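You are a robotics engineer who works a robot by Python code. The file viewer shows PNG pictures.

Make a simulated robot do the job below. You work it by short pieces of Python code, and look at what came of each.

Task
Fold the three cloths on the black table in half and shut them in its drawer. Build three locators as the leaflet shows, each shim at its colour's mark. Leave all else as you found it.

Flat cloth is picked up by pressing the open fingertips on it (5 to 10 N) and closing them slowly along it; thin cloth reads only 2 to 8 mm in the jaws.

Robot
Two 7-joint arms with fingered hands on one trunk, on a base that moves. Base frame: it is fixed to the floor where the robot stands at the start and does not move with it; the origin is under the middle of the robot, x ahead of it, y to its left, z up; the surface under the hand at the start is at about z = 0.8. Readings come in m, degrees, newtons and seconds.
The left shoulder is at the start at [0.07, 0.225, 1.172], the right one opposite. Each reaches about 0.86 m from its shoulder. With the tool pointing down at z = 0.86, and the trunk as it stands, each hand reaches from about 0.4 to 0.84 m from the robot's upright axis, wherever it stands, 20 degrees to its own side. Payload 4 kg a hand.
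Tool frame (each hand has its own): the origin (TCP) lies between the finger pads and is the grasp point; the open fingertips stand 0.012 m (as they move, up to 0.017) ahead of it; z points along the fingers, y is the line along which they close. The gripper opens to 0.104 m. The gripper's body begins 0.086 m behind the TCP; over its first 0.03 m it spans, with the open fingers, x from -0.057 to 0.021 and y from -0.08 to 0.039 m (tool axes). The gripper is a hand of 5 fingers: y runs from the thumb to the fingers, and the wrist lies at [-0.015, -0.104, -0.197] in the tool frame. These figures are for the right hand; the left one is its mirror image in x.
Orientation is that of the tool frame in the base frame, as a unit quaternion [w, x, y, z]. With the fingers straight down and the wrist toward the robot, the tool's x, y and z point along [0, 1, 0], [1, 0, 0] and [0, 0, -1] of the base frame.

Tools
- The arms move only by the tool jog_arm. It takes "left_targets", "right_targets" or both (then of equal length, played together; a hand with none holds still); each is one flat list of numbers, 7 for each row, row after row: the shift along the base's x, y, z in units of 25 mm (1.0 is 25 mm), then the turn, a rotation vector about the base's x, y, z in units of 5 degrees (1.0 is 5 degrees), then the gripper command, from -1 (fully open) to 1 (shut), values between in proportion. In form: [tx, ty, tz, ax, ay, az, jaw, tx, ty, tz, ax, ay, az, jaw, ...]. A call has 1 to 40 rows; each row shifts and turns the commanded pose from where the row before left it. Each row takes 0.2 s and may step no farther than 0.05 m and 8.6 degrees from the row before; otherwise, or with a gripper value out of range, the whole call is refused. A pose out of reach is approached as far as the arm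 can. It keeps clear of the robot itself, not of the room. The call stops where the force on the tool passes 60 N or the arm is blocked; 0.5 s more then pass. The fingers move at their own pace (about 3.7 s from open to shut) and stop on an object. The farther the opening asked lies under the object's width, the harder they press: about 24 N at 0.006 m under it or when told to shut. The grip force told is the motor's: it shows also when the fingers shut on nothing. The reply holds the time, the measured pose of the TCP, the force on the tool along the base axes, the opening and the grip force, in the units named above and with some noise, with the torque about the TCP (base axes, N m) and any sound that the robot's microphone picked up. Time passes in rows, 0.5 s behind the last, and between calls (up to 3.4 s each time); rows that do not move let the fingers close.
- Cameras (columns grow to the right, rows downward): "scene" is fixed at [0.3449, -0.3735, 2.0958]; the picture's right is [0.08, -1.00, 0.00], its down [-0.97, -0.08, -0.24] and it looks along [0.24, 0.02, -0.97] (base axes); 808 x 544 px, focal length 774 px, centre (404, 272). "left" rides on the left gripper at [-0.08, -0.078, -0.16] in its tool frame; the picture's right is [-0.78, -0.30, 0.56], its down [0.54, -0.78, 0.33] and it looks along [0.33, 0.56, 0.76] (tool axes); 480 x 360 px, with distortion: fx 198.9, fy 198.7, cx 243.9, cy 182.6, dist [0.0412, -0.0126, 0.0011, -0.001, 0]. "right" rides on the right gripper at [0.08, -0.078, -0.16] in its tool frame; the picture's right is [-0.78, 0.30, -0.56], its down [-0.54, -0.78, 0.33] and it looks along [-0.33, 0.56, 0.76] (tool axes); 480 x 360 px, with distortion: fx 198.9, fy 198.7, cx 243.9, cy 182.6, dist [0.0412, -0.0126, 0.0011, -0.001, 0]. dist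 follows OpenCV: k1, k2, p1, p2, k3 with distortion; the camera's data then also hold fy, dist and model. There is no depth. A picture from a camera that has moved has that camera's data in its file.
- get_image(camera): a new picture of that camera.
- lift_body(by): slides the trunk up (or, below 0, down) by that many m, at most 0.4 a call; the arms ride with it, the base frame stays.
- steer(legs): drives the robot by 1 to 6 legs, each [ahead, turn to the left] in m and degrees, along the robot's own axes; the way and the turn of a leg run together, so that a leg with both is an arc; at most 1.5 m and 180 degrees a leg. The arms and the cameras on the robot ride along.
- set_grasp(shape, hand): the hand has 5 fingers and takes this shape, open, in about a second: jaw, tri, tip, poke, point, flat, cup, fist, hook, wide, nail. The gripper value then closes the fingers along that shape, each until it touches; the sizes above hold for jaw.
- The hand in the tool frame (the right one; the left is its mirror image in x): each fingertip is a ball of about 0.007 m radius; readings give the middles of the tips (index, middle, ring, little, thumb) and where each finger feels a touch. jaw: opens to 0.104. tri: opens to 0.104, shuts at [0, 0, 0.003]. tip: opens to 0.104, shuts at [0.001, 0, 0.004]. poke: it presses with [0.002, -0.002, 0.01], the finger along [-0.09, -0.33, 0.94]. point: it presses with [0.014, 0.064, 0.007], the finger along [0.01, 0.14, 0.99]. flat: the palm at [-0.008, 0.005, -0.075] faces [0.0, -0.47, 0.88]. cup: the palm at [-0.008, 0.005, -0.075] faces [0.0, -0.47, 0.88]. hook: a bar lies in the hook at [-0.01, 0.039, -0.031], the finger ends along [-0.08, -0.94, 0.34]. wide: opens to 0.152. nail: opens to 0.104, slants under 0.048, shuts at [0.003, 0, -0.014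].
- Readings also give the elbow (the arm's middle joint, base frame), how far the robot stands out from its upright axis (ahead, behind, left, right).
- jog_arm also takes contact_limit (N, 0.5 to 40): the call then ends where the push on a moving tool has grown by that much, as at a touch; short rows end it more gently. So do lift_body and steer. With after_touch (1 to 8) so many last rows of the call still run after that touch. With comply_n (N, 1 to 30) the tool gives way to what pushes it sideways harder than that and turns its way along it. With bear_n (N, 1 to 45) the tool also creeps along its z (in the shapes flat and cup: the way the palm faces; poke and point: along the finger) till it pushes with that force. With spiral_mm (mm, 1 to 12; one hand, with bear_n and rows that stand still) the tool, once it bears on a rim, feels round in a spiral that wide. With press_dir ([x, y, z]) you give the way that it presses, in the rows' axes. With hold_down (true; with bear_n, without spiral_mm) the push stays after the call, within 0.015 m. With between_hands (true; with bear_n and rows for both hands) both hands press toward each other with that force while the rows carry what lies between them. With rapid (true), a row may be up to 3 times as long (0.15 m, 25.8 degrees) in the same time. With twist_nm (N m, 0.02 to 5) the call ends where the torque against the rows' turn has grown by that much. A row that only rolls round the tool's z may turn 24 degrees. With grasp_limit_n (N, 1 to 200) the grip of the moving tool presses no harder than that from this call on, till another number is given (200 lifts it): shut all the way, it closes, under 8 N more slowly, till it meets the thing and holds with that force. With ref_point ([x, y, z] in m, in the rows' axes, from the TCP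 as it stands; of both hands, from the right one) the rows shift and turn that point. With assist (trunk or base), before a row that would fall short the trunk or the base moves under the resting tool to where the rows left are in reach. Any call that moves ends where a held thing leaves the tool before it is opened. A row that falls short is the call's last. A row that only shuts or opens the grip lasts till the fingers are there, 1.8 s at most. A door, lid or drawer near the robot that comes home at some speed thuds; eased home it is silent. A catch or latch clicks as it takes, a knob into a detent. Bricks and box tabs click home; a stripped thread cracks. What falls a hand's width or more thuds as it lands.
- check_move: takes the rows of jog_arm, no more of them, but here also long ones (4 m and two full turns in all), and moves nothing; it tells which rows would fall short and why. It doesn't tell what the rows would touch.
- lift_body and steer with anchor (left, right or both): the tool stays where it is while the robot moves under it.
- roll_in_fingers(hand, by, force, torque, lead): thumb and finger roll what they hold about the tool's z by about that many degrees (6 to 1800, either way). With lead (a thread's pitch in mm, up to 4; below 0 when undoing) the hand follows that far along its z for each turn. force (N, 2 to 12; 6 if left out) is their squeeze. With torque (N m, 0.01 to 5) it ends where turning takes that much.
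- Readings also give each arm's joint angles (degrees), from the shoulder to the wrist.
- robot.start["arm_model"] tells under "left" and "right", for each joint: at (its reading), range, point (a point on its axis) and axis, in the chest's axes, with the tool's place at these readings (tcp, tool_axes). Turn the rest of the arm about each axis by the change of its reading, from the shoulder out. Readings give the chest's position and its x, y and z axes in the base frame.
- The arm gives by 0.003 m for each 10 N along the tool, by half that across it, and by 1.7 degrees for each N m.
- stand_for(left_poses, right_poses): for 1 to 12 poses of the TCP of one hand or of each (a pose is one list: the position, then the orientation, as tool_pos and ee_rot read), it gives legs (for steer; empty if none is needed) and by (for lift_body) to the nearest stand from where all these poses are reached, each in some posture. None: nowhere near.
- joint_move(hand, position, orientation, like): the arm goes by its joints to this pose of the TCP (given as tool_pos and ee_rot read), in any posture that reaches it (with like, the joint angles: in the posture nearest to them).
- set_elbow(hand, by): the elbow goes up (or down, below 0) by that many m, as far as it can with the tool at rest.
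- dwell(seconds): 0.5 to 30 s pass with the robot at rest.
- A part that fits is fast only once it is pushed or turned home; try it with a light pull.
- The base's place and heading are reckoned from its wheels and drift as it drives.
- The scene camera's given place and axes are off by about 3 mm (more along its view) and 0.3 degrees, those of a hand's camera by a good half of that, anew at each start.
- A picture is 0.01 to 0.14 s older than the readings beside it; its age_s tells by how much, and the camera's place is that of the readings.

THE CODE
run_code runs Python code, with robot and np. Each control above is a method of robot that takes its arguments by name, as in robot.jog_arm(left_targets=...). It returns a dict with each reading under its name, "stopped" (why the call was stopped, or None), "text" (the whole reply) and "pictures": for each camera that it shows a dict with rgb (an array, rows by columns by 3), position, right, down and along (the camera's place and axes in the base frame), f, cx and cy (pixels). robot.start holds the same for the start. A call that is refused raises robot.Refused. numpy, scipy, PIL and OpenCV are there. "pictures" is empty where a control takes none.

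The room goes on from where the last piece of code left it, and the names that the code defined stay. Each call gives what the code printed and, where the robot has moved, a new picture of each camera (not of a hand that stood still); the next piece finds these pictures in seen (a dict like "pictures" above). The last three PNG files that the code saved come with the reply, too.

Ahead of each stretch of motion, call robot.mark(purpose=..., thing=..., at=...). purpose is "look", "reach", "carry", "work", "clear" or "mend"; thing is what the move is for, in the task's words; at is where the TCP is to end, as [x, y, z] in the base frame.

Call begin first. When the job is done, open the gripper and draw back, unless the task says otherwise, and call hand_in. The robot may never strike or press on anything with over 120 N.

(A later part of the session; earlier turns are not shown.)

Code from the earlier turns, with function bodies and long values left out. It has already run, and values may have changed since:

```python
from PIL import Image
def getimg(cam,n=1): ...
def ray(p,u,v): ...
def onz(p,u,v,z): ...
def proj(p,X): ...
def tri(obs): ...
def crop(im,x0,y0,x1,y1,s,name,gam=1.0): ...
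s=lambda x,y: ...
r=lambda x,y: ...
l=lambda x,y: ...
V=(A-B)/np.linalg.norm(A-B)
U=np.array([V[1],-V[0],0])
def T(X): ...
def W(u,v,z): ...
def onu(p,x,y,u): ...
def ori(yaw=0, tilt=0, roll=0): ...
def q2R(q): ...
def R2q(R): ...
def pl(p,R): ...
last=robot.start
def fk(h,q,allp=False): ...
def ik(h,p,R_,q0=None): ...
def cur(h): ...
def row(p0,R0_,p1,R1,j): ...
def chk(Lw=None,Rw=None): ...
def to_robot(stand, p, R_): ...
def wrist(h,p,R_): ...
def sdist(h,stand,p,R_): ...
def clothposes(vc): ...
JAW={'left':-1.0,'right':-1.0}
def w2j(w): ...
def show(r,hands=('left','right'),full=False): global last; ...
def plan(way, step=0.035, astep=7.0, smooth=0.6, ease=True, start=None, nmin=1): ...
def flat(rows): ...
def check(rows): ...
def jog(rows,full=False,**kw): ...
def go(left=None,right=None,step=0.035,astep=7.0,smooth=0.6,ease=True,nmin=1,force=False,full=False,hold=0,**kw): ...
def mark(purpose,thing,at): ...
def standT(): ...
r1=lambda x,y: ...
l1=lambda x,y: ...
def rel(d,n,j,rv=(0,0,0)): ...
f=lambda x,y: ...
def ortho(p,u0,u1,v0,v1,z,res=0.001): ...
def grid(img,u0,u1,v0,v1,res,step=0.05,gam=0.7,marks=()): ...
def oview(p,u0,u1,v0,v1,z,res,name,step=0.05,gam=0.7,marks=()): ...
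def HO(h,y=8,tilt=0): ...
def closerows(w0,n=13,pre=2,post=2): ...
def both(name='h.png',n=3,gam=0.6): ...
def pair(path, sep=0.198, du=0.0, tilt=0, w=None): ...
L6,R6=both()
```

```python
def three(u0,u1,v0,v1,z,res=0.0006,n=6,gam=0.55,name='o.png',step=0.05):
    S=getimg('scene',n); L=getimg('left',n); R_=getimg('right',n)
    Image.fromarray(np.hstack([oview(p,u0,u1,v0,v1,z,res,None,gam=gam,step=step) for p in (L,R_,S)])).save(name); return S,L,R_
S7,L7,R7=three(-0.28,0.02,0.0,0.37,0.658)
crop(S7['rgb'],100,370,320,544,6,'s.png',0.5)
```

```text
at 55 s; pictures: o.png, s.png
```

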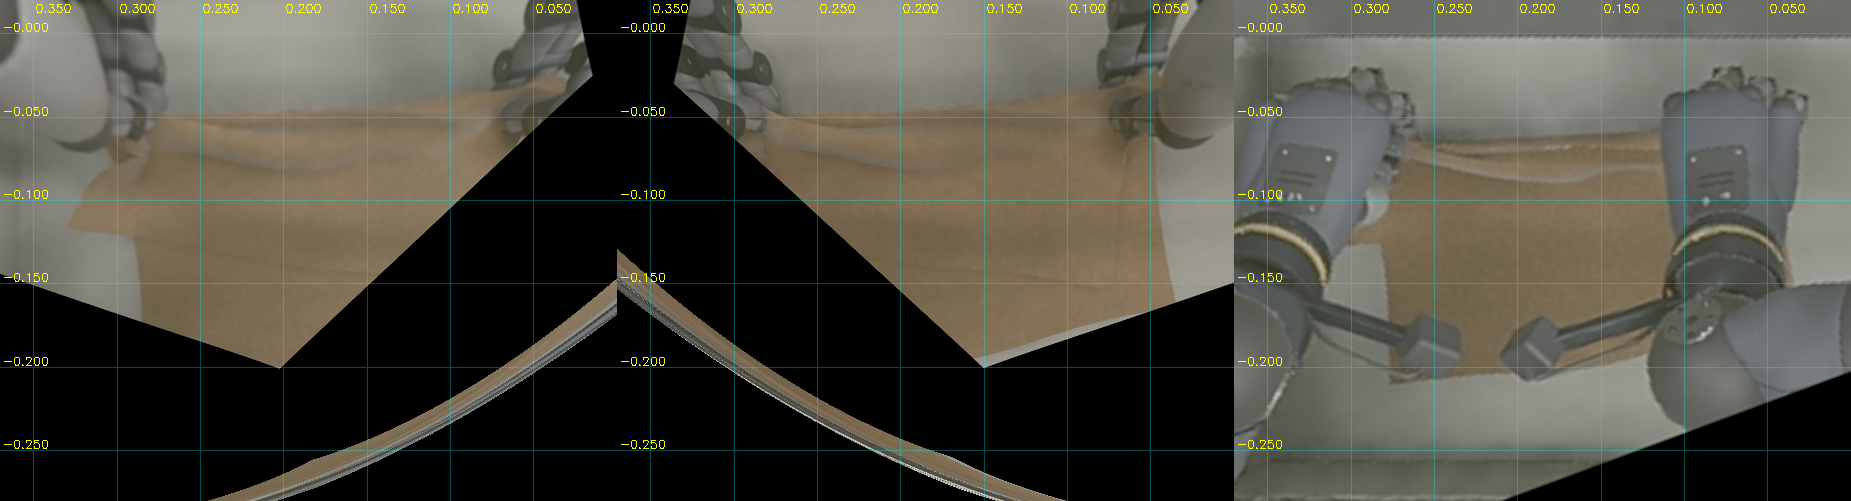

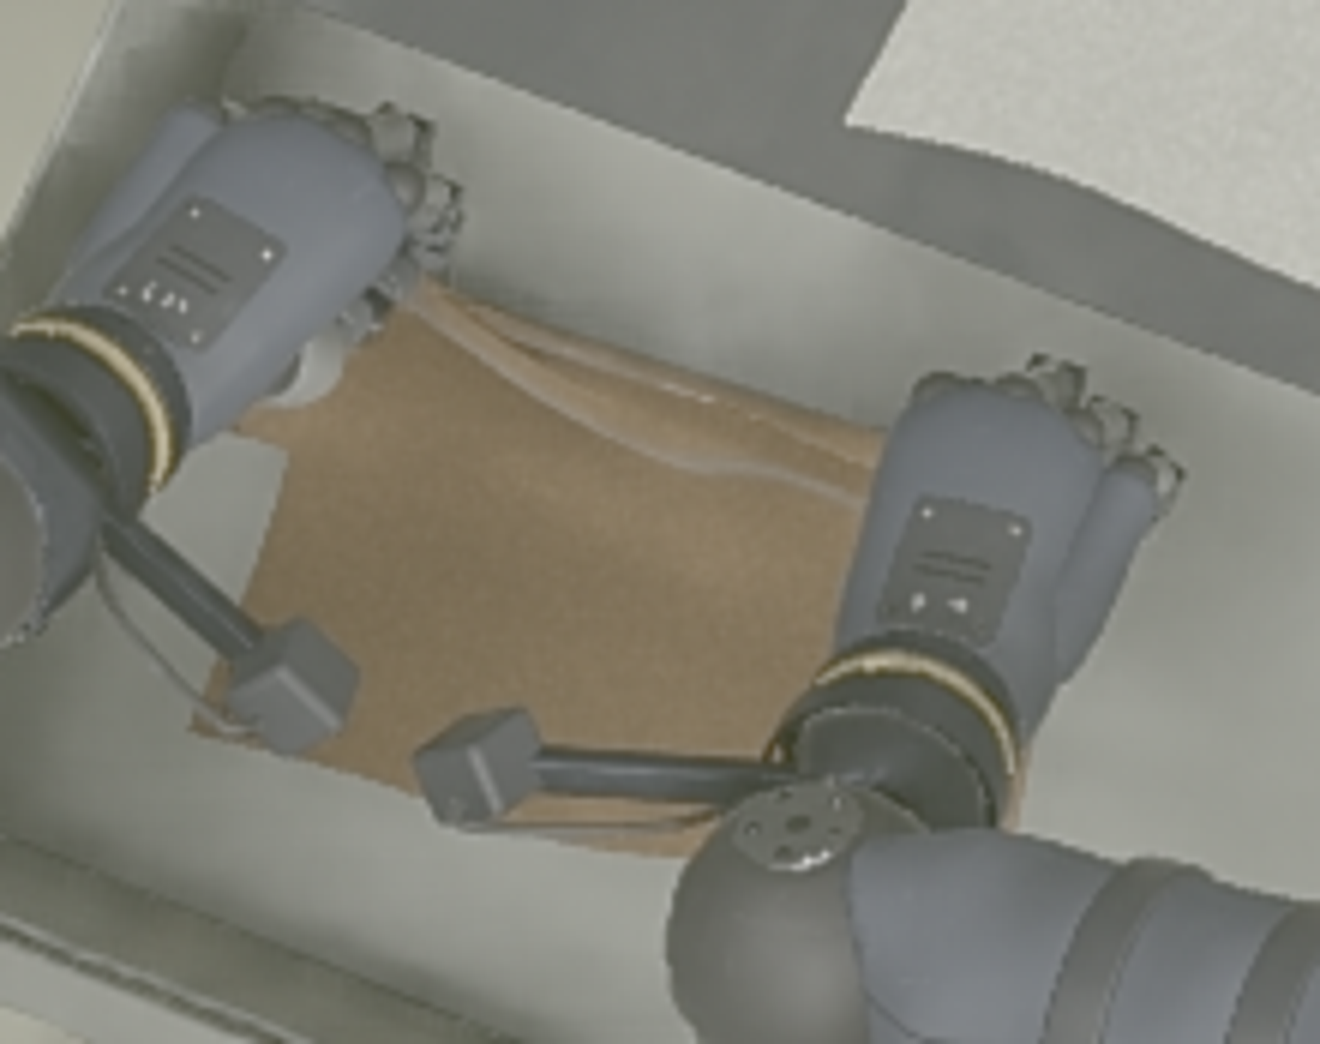

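```python
mark('clear','brown cloth',W(-0.09,0.075,0.715))
j=w2j(0.04)
r_=jog({h:[[0,0,-0.2,0,0,0,1.0],[0]*6+[j],[0]*6+[j]] for h in ('left','right')})
r_=go(**pair([(-0.066,0.175,0.705),(-0.095,0.175,0.722)]),step=0.018)
S7,L7,R7=three(-0.28,0.02,0.0,0.37,0.658)
_=both()
```

```text
t 56.8 stopped: None
  left T [-0.0615  0.275   0.6744] F [-0.7, -0.8, -1.1] M [0.24, -0.17, 0.14] w 0.04 grip 0.1 q [12.6, 21.4, -43.9, 99.5, 9.9, -59.4, 24.3]
  right T [-0.0612  0.0754  0.6739] F [-0.2, 0.5, 0.1] M [-0.14, 0.29, -0.01] w 0.0396 grip 0.1 q [46.1, 38.1, -99.1, 110.4, 4.5, -76.1, 101.7]
  | left_mean force: [-0.74, -0.79, -1.06]
  | right_mean force: [-0.25, 0.45, 0.14]
  | left joints allow a turn about the tool's z of: [200.0, -70.0]
  | right joints allow a turn about the tool's z of: [90.0, -90.0]
t 58.5 stopped: None
  left T [-0.0952  0.274   0.7221] F [0.6, -0.9, 0.1] M [0.27, 0.14, 0.15] w 0.04 grip 0.0 q [10.3, 25.7, -43.3, 112.9, 10.1, -68.0, 27.0]
  right T [-0.0951  0.0758  0.7226] F [-0.8, 1.3, 0.5] M [-0.15, 0.04, -0.2] w 0.0393 grip 0.0 q [47.3, 39.4, -98.7, 122.2, 5.5, -86.7, 102.3]
  | left joints allow a turn about the tool's z of: [220.0, -80.0]
  | right joints allow a turn about the tool's z of: [70.0, -90.0]
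at 58 s; pictures: scene, right, left, o.png, h.png
```

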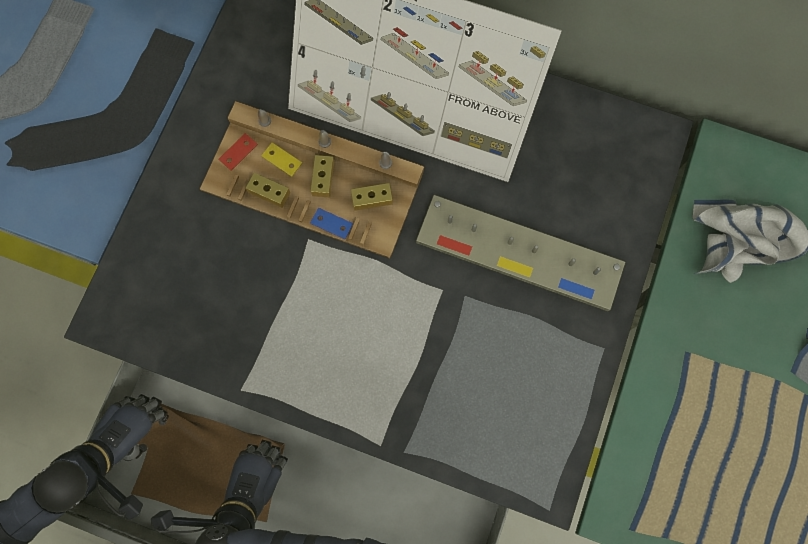

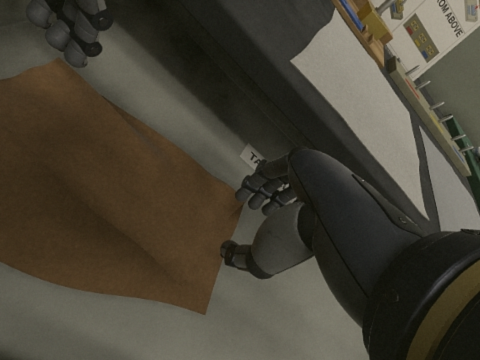

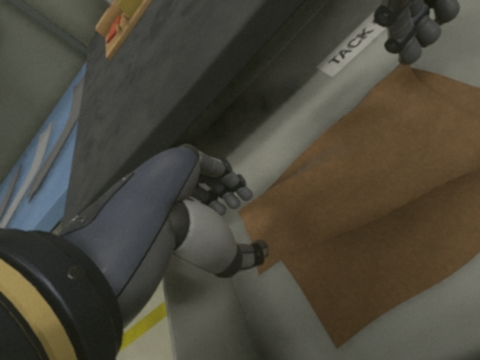

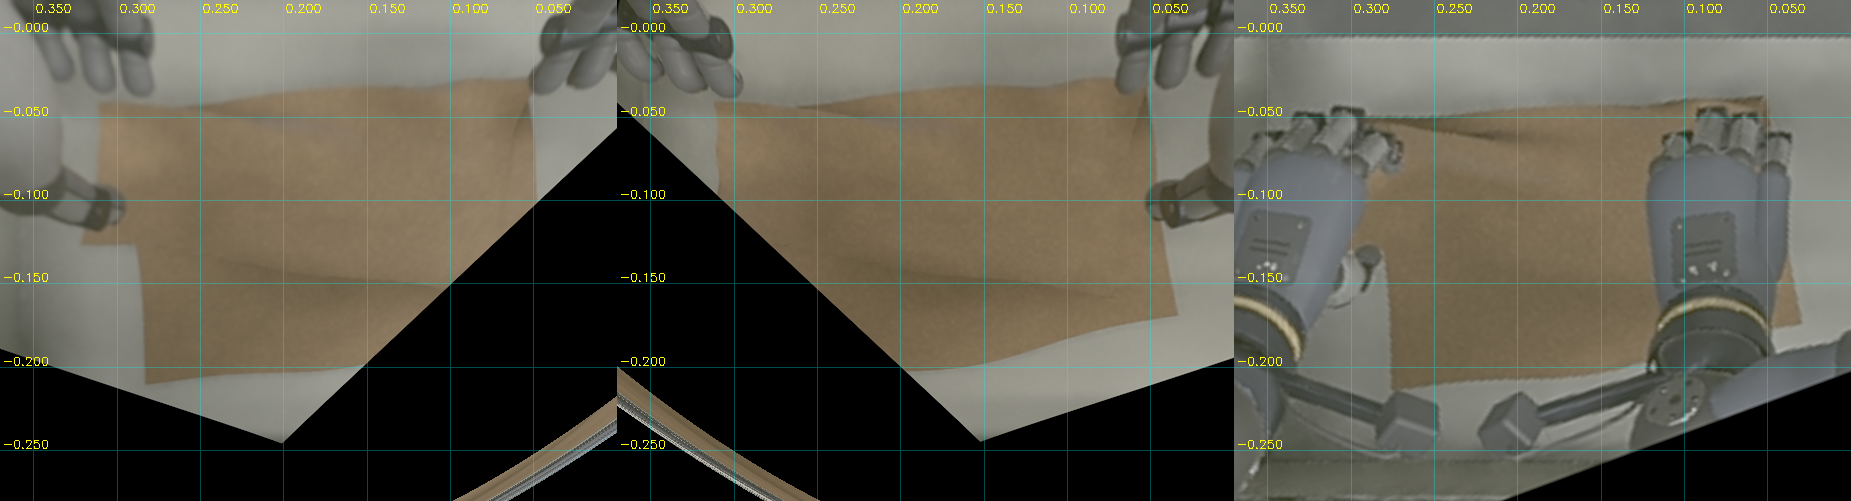

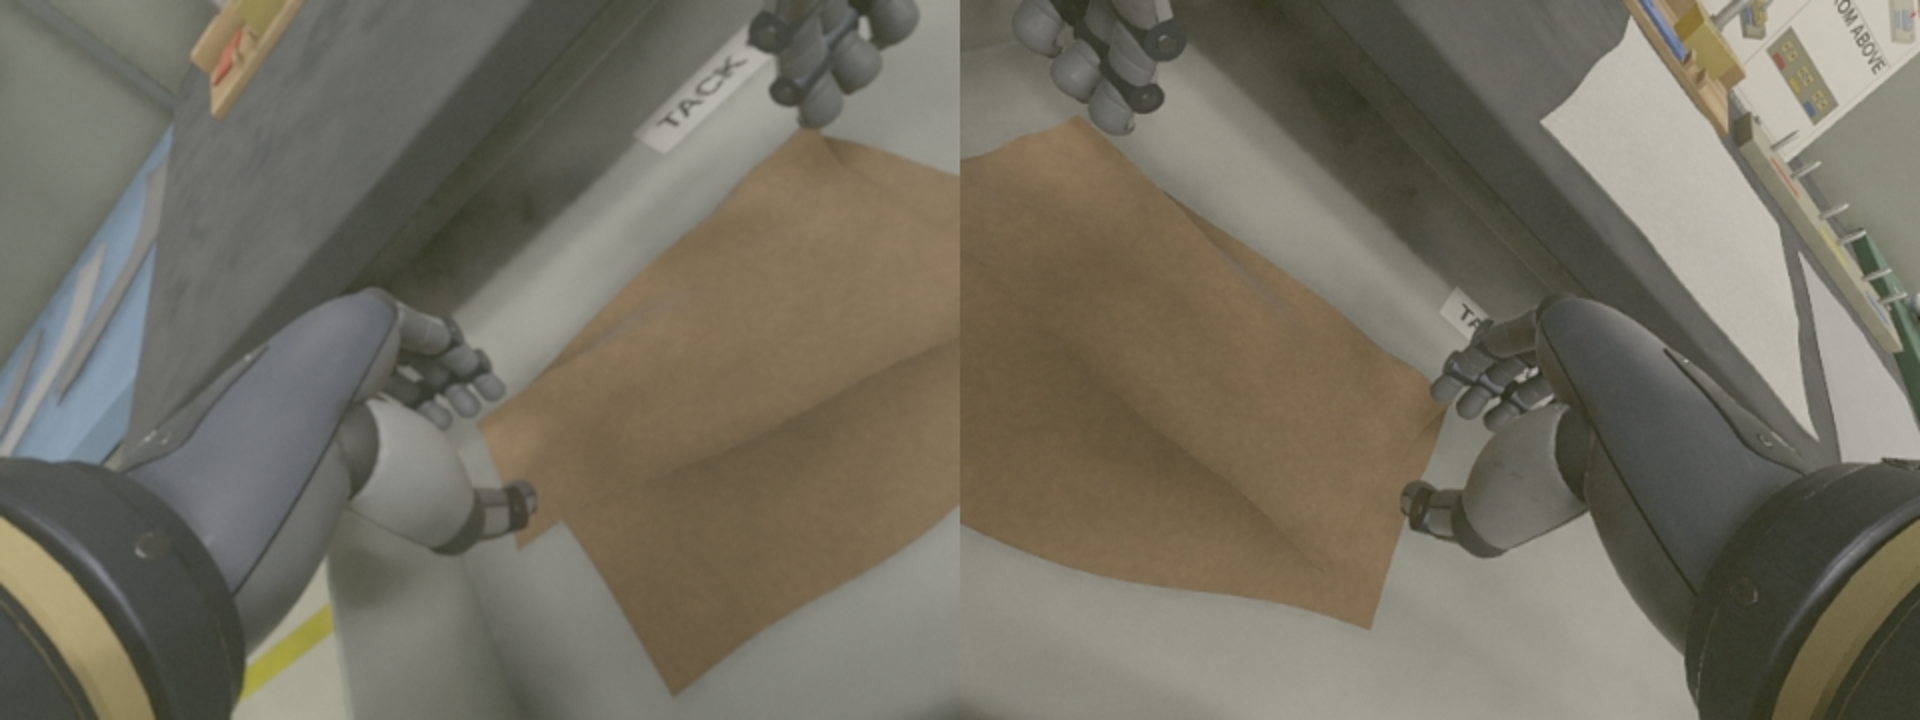

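```python
mark('mend','brown cloth',W(-0.175,0.256,0.668))
r_=go(left=[(W(-0.103,0.279,0.70),ori(-10,-5),0.01),(W(-0.105,0.279,0.678),ori(-10,-6),0.0)],right=[(W(-0.125,0.098,0.70),ori(14,-5),0.01),(W(-0.13,0.098,0.678),ori(14,-6),0.0)],step=0.016)
r_=jog({h:[[0]*6+[1.0]]*6 for h in ('left','right')},bear_n=4,press_dir=[0,0,-1])
```

```text
t 60.2 stopped: None
  left T [-0.1046  0.2794  0.6779] F [-1.0, -0.8, 0.3] M [0.3, -0.1, 0.31] w 0.0 grip 10.6 q [10.9, 25.2, -45.0, 105.7, 13.1, -65.9, 23.6]
  right T [-0.1302  0.0985  0.6772] F [-0.9, 2.1, 0.7] M [-0.41, 0.09, -0.12] w 0.0 grip 0.1 q [44.8, 34.6, -101.2, 115.7, 7.5, -80.3, 99.2]
  | left joints allow a turn about the tool's z of: [210.0, -80.0]
  | right joints allow a turn about the tool's z of: [90.0, -80.0]
t 62.0 stopped: None
  left T [-0.105   0.2788  0.6694] F [0.4, -0.3, 1.5] M [0.23, 0.12, 0.11] w 0.0 grip 23.8 q [10.8, 24.9, -45.2, 104.1, 13.3, -64.7, 23.3]
  right T [-0.1303  0.098   0.6715] F [-0.8, 0.3, 0.6] M [0.0, 0.09, 0.01] w 0.0 grip 2.3 q [44.3, 34.4, -101.3, 114.7, 7.0, -79.6, 99.3]
  | left_mean force: [-0.63, -1.24, 0.77]
  | right_mean force: [-0.75, 1.38, 0.69]
  | left joints allow a turn about the tool's z of: [200.0, -80.0]
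  | right joints allow a turn about the tool's z of: [90.0, -90.0]
at 62 s; pictures: scene, right, left
```

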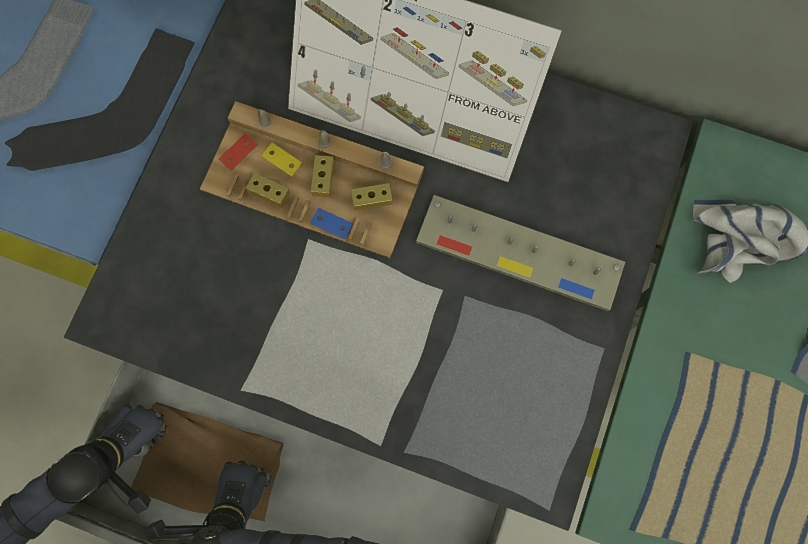

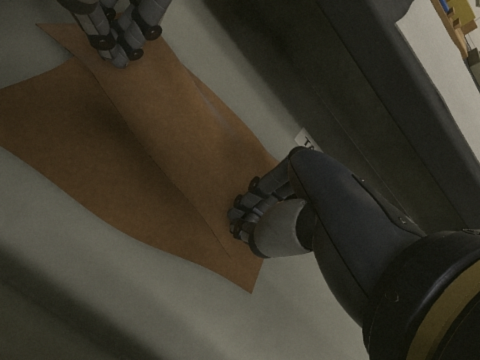

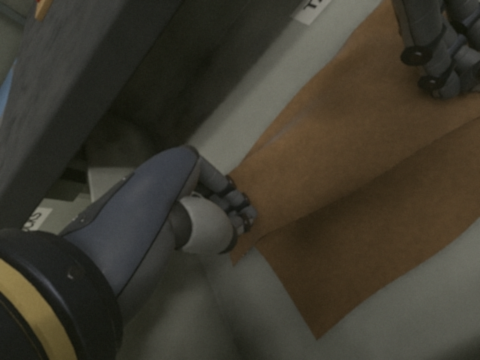

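```python
def dT(du,dv,dz=0): return U*du+V*dv+np.array([0,0,dz])
z0=[[0]*6+[1.0]]*6
r_=jog({'left':z0+rel(dT(-0.036,-0.013),8,1.0,(0,0,7)),'right':z0+rel(dT(-0.009,-0.014),8,1.0,(0,0,7))},bear_n=4,press_dir=[0,0,-1])
S7,L7,R7=three(-0.28,0.02,0.0,0.37,0.658)
_=both()
```

```text
t 65.3 stopped: None
  left T [-0.1403  0.2654  0.6677] F [1.8, -1.1, 5.5] M [0.41, 0.08, 0.18] w 0.0 grip 23.6 q [3.4, 23.9, -44.5, 109.8, 3.2, -67.5, 31.7]
  right T [-0.1394  0.0849  0.6682] F [1.1, 2.3, 5.0] M [-0.19, 0.23, -0.23] w 0.0 grip 24.0 q [44.6, 38.1, -103.6, 116.7, 4.6, -74.0, 95.2]
  | left joints allow a turn about the tool's z of: [220.0, -70.0]
  | right joints allow a turn about the tool's z of: [90.0, -80.0]
at 65 s; pictures: scene, right, left, o.png, h.png
```

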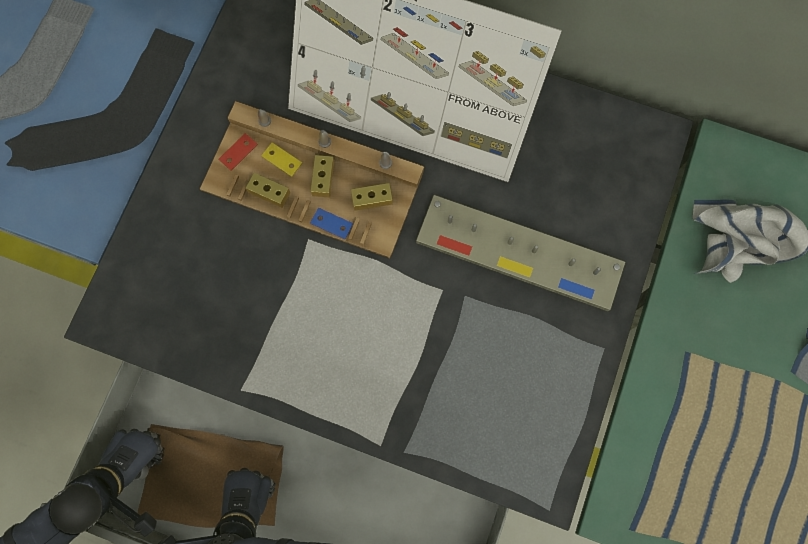

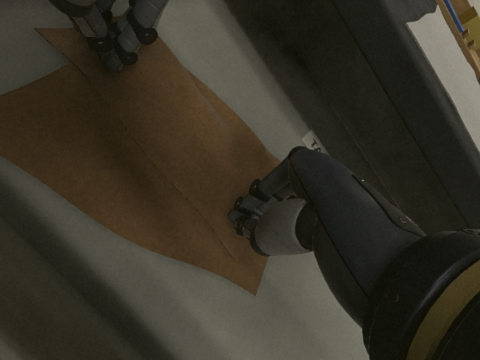

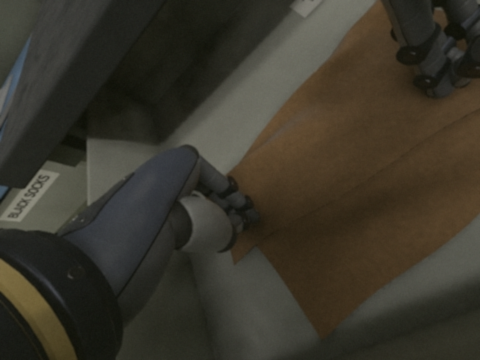

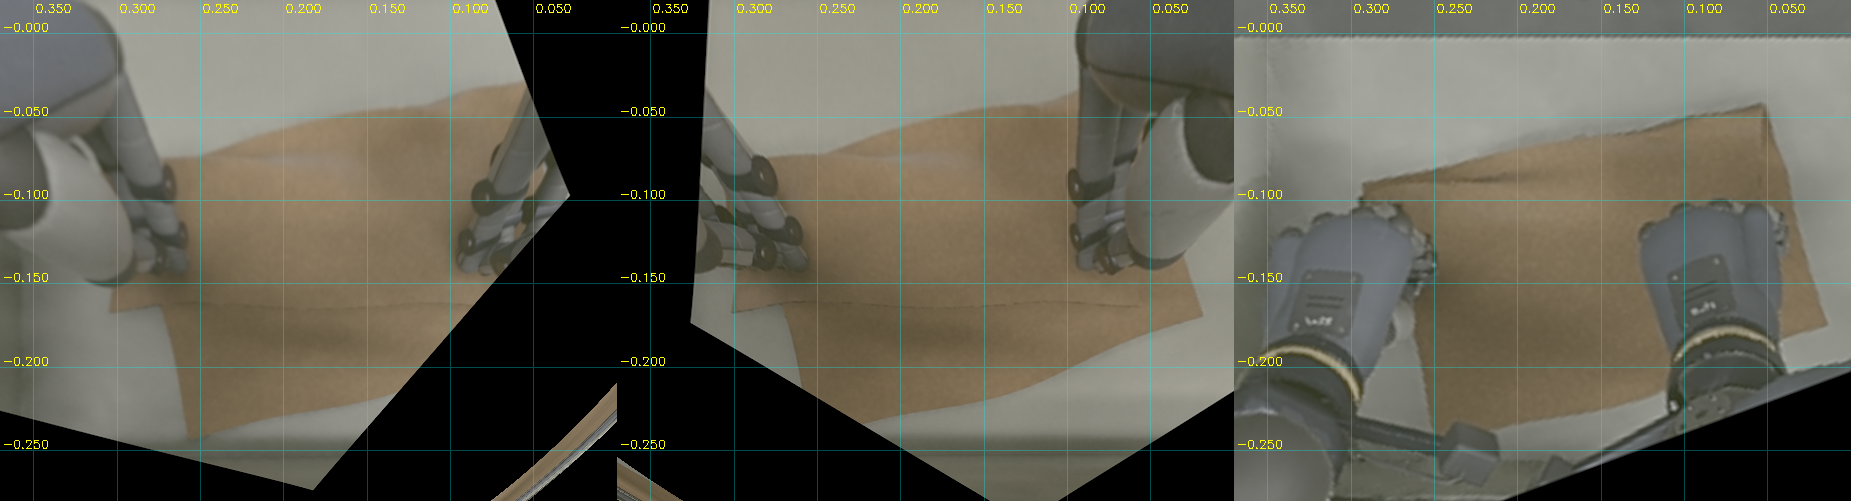

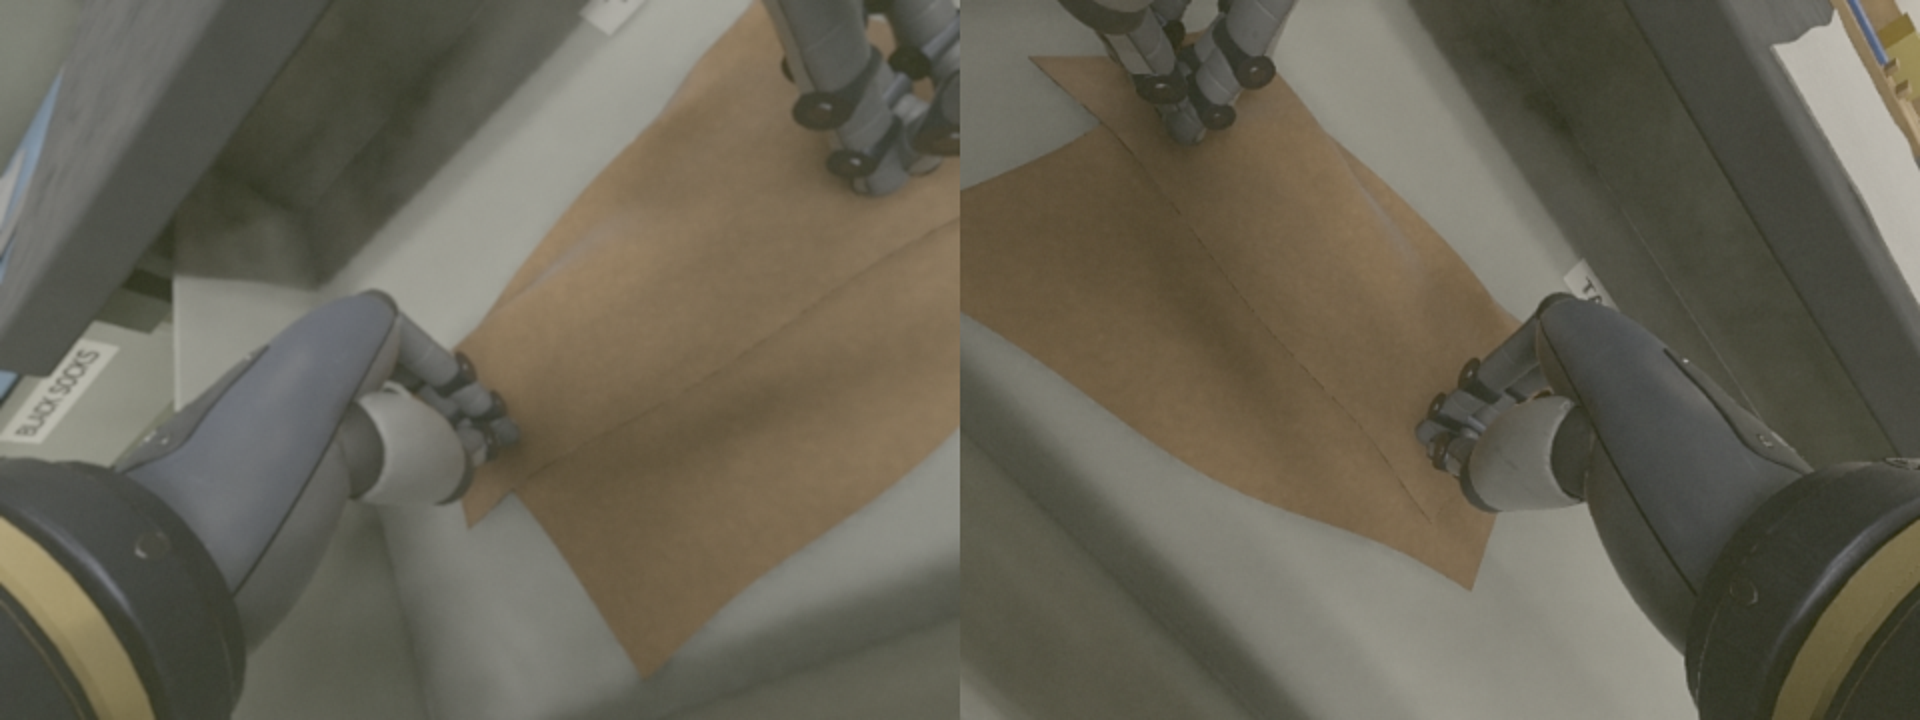

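```python
mark('mend','brown cloth',W(-0.08,0.24,0.668))
r_=jog({'left':rel(dT(0.061,-0.024),10,1.0,np.array([0,0,-11])),'right':rel(dT(0.022,-0.020),10,1.0,(0,0,-11))},bear_n=4,press_dir=[0,0,-1])
S7,L7,R7=three(-0.25,0.05,-0.02,0.35,0.658)
_=both()
```

```text
t 67.8 stopped: None
  left T [-0.0804  0.2404  0.6676] F [-0.9, 0.8, 3.4] M [0.14, -0.13, 0.13] w 0.0 grip 23.5 q [14.6, 19.0, -47.7, 98.6, 13.0, -64.6, 20.4]
  right T [-0.1176  0.0651  0.6681] F [-1.7, 2.4, 4.2] M [-0.23, -0.16, -0.11] w 0.0 grip 24.1 q [42.8, 39.8, -99.7, 115.8, 5.9, -77.4, 100.5]
  | left joints allow a turn about the tool's z of: [190.0, -70.0]
  | right joints allow a turn about the tool's z of: [90.0, -90.0]
at 68 s; pictures: scene, right, left, o.png, h.png
```

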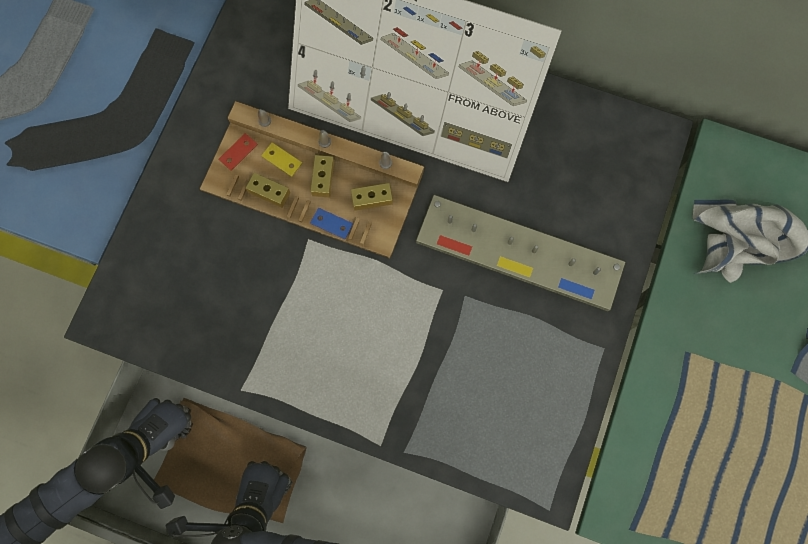

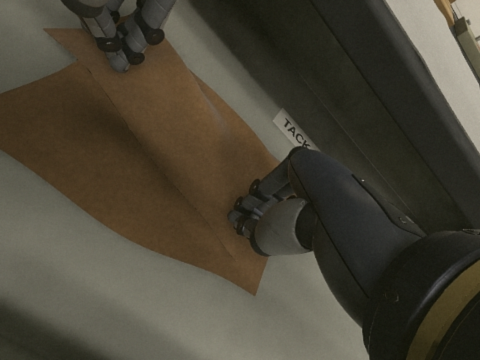

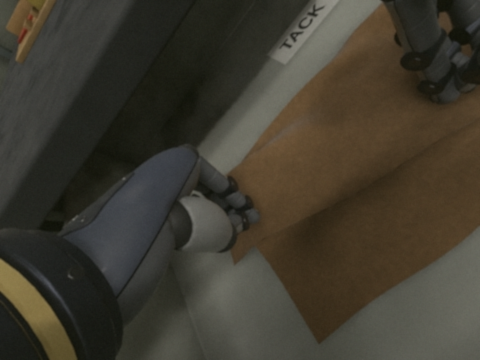

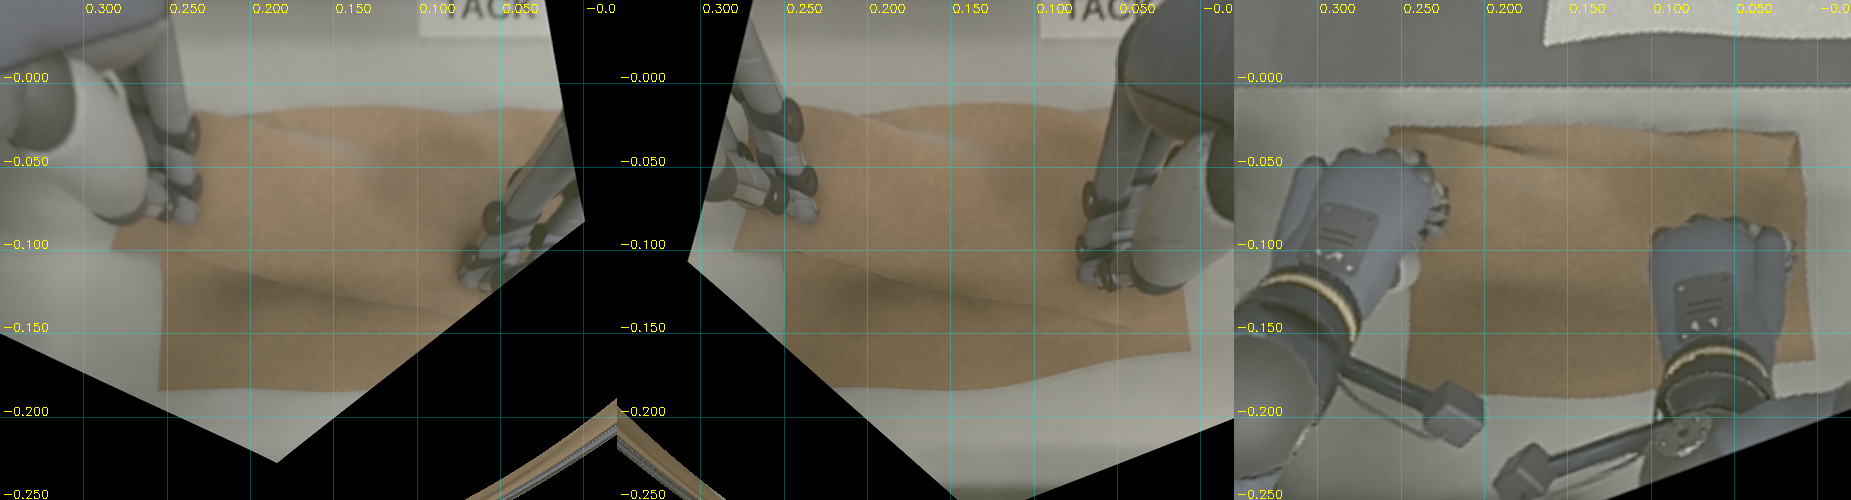

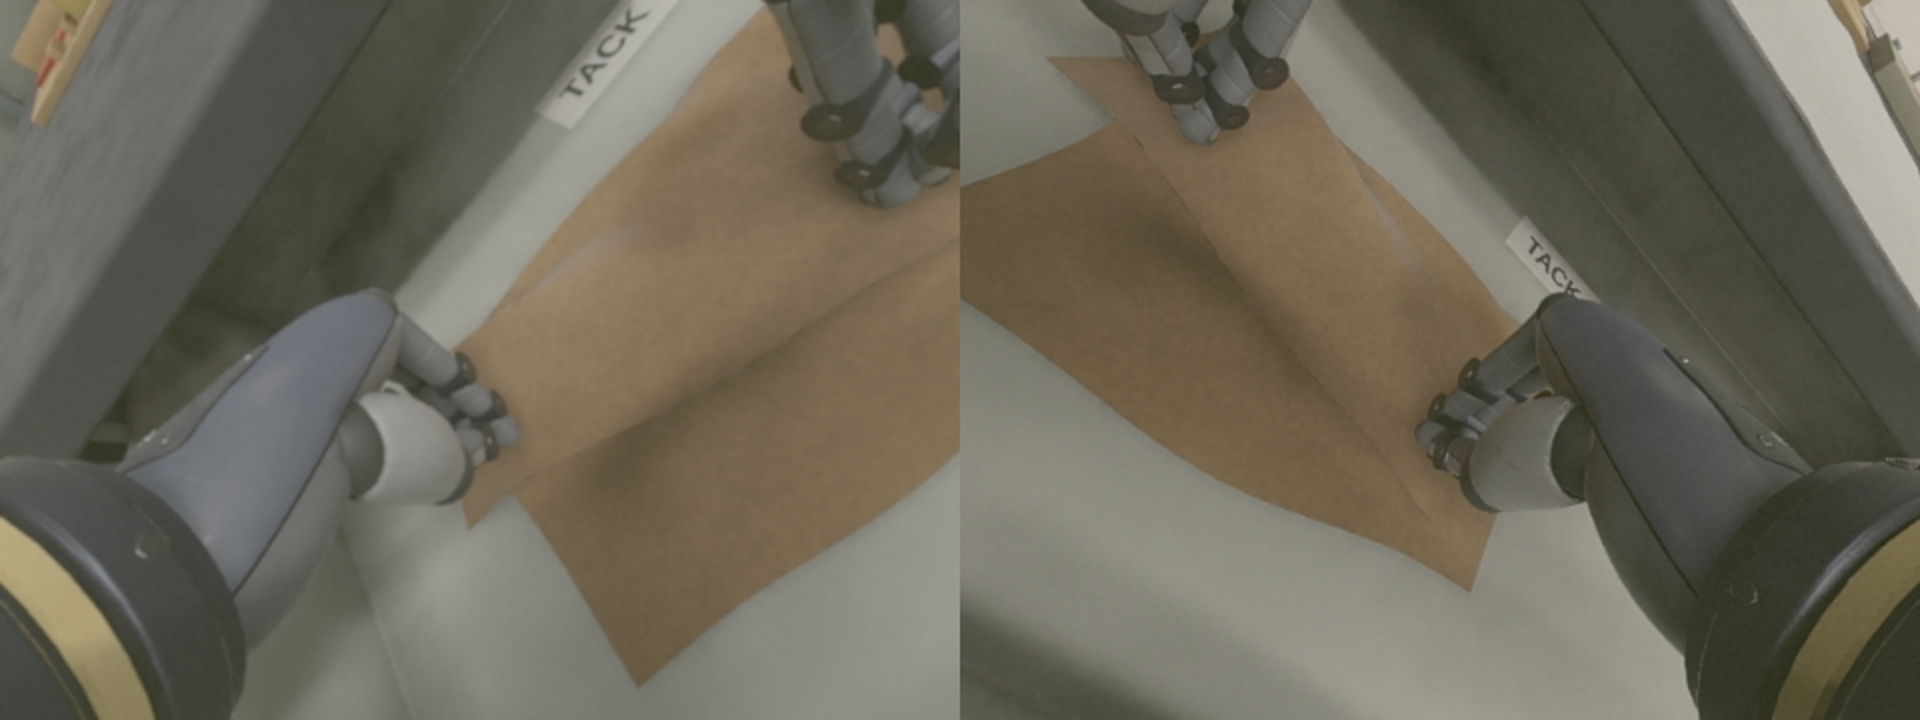

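```python
print(last['left_fingertips'],last['right_fingertips'])
mark('mend','brown cloth',W(-0.091,0.273,0.668))
RL=ori(-8,-3)
tipL=np.array([-0.002,-0.002,0.01])
pL=W(-0.092,0.2725,0.68)-RL.apply(tipL)
r_=go(left=[(W(-0.083,0.245,0.688),None),(pL,RL)],right=[(W(-0.122,0.06,0.688),None),(W(-0.138,0.012,0.68),ori(8,-3))],step=0.016,smooth=0.4)
r_=robot.set_grasp(shape='poke',hand='left'); show(r_,('left',)); print(last['left_fingertips'])
S7,L7,R7=three(-0.25,0.05,-0.02,0.35,0.658)
_=both()
```

```text
[[-0.0052, 0.0, 0.0025], [0.0108, 0.0048, 0.0031], [0.0278, -0.0005, 0.0016], [0.0431, 0.0023, -0.0124], [0.003, 0.0041, -0.0014]] [[0.006, 0.0036, 0.0042], [-0.0113, 0.0026, 0.004], [-0.0285, -0.0017, 0.0009], [-0.0431, 0.0009, -0.0116], [-0.0022, -0.001, 0.001]]
t 69.7 stopped: None
  left T [-0.0889  0.2751  0.6885] F [-0.6, -0.5, -0.7] M [0.32, -0.17, 0.14] w 0.0 grip 3.5 q [11.0, 23.4, -43.7, 105.5, 11.1, -65.5, 24.4]
  right T [-0.1378  0.0112  0.6779] F [0.9, 2.2, -1.3] M [-0.09, 0.14, -0.25] w 0.0 grip 2.9 q [39.6, 48.5, -102.4, 123.5, -2.6, -78.9, 105.3]
  | left joints allow a turn about the tool's z of: [210.0, -70.0]
  | right joints allow a turn about the tool's z of: [80.0, -90.0]
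t 71.3 stopped: None
  left T [-0.0889  0.2749  0.6884] F [-0.7, -0.4, -0.6] M [0.33, -0.19, 0.11] w 0.0 grip 0.1 q [11.1, 23.4, -43.7, 105.5, 11.1, -65.5, 24.4]
[[-0.0007, 0.0049, 0.0051], [0.0089, -0.0038, -0.045], [0.0246, -0.0059, -0.0514], [0.0388, -0.0088, -0.0561], [-0.0122, 0.0007, -0.0395]]
at 71 s; pictures: scene, right, left, o.png, h.png
```

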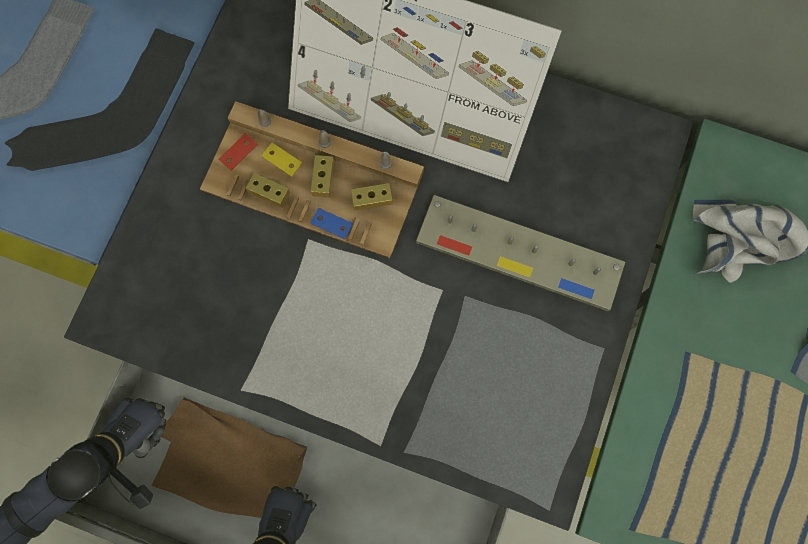

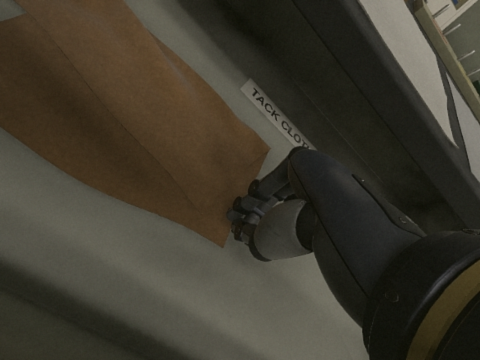

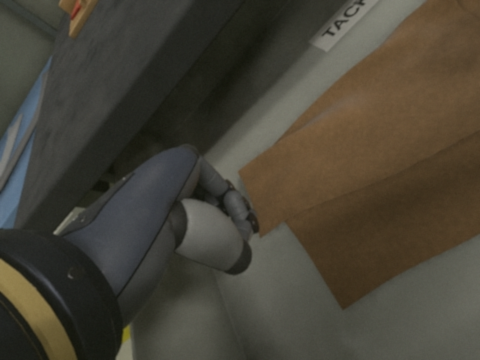

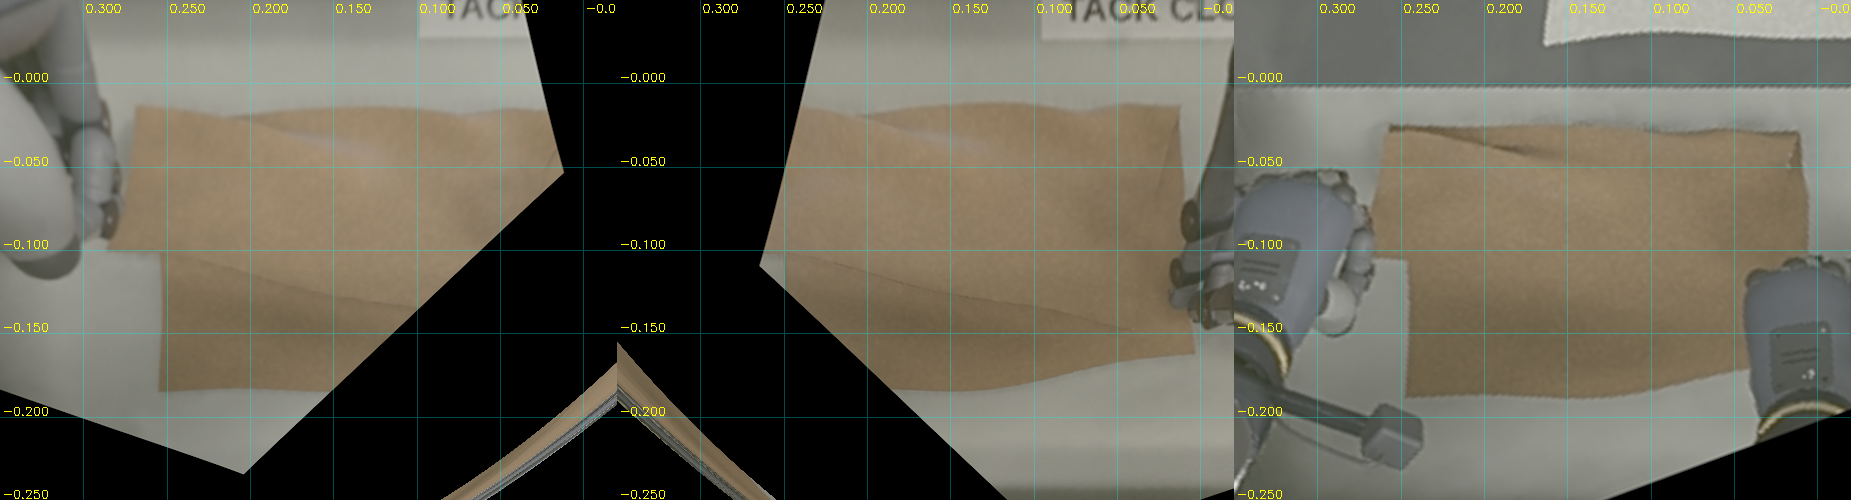

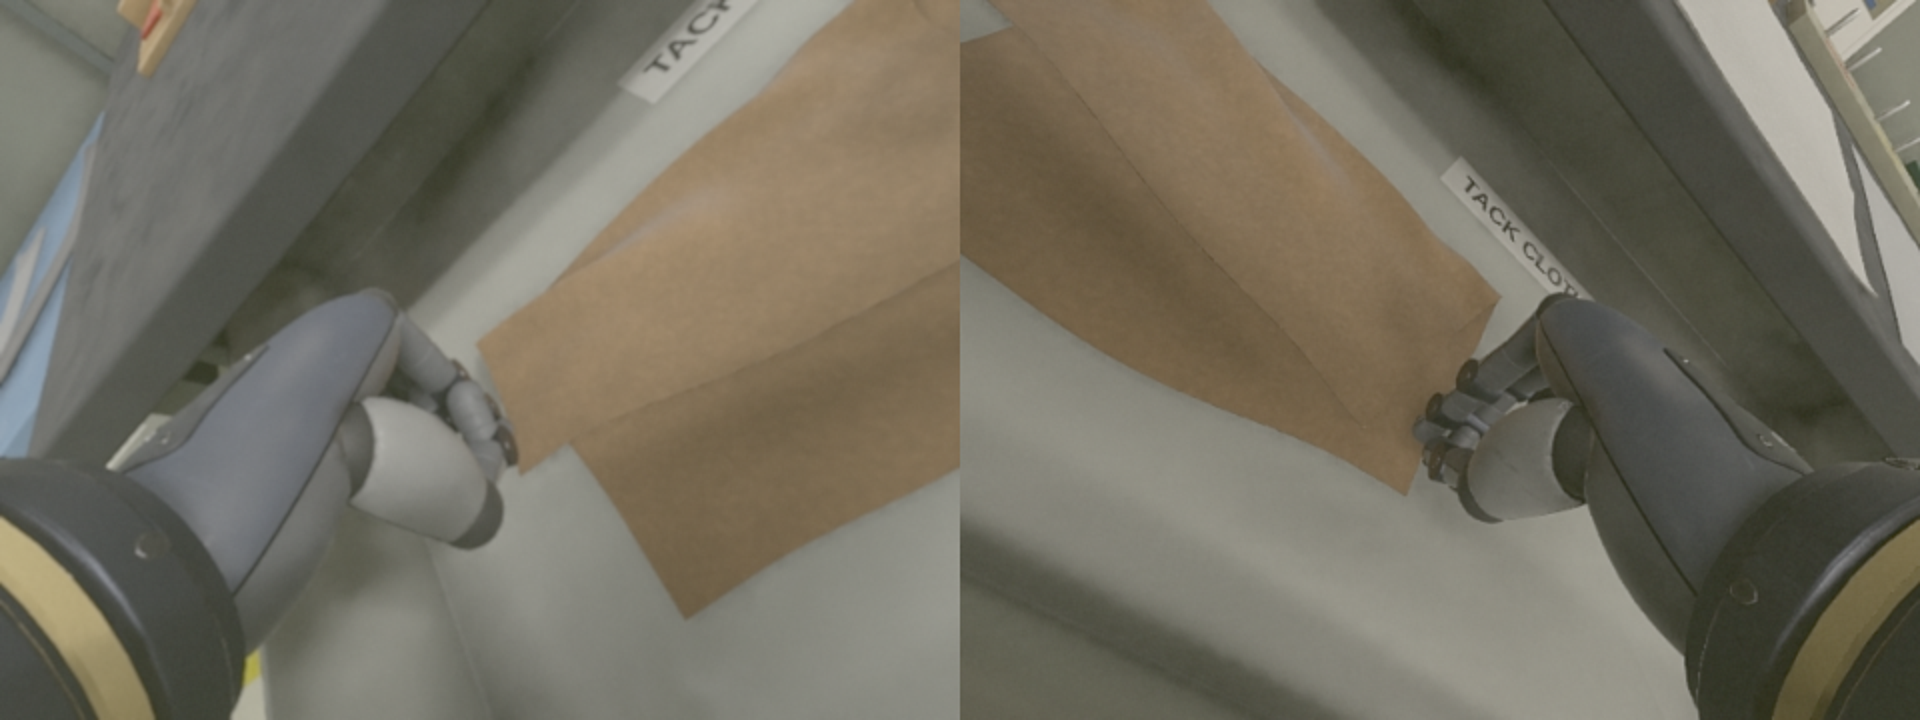

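```python
JAW['left']=-1.0
mark('mend','brown cloth',W(-0.175,0.258,0.667))
r_=go(left=[(W(-0.0965,0.276,0.671),None)],right=[(W(-0.14,0.0165,0.67),None)],step=0.012)
r_=jog({'left':[[0]*6+[-1.0]]*6+rel(dT(-0.036,-0.007),8,-1.0),'right':[[0]*6+[1.0]]*14},bear_n=4,press_dir=[0,0,-1])
S7,L7,R7=three(-0.25,0.05,-0.02,0.35,0.658)
_=both()
```

```text
t 72.6 stopped: None
  left T [-0.097   0.2761  0.6702] F [-1.0, -1.2, 0.2] M [0.34, -0.28, 0.22] w 0.0 grip 0.0 q [9.1, 23.6, -43.9, 103.9, 9.6, -62.6, 25.0]
  right T [-0.1405  0.0161  0.6704] F [-0.4, 1.0, 0.6] M [-0.04, -0.04, 0.02] w 0.0 grip 3.0 q [38.7, 47.1, -102.4, 122.0, -3.3, -79.0, 105.7]
  | left joints allow a turn about the tool's z of: [210.0, -70.0]
  | right joints allow a turn about the tool's z of: [80.0, -90.0]
t 75.9 stopped: None
  left T [-0.131   0.269   0.6664] F [0.6, -1.0, 6.2] M [0.29, -0.14, 0.1] w 0.0 grip 0.0 q [3.8, 25.4, -44.1, 108.7, 5.9, -62.0, 27.1]
  right T [-0.1401  0.0172  0.6673] F [0.1, 0.1, 5.2] M [-0.07, 0.0, 0.06] w 0.0 grip 24.1 q [38.4, 46.8, -102.2, 121.3, -3.5, -78.7, 105.7]
  | left joints allow a turn about the tool's z of: [220.0, -70.0]
  | right joints allow a turn about the tool's z of: [80.0, -90.0]
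at 76 s; pictures: scene, right, left, o.png, h.png
```

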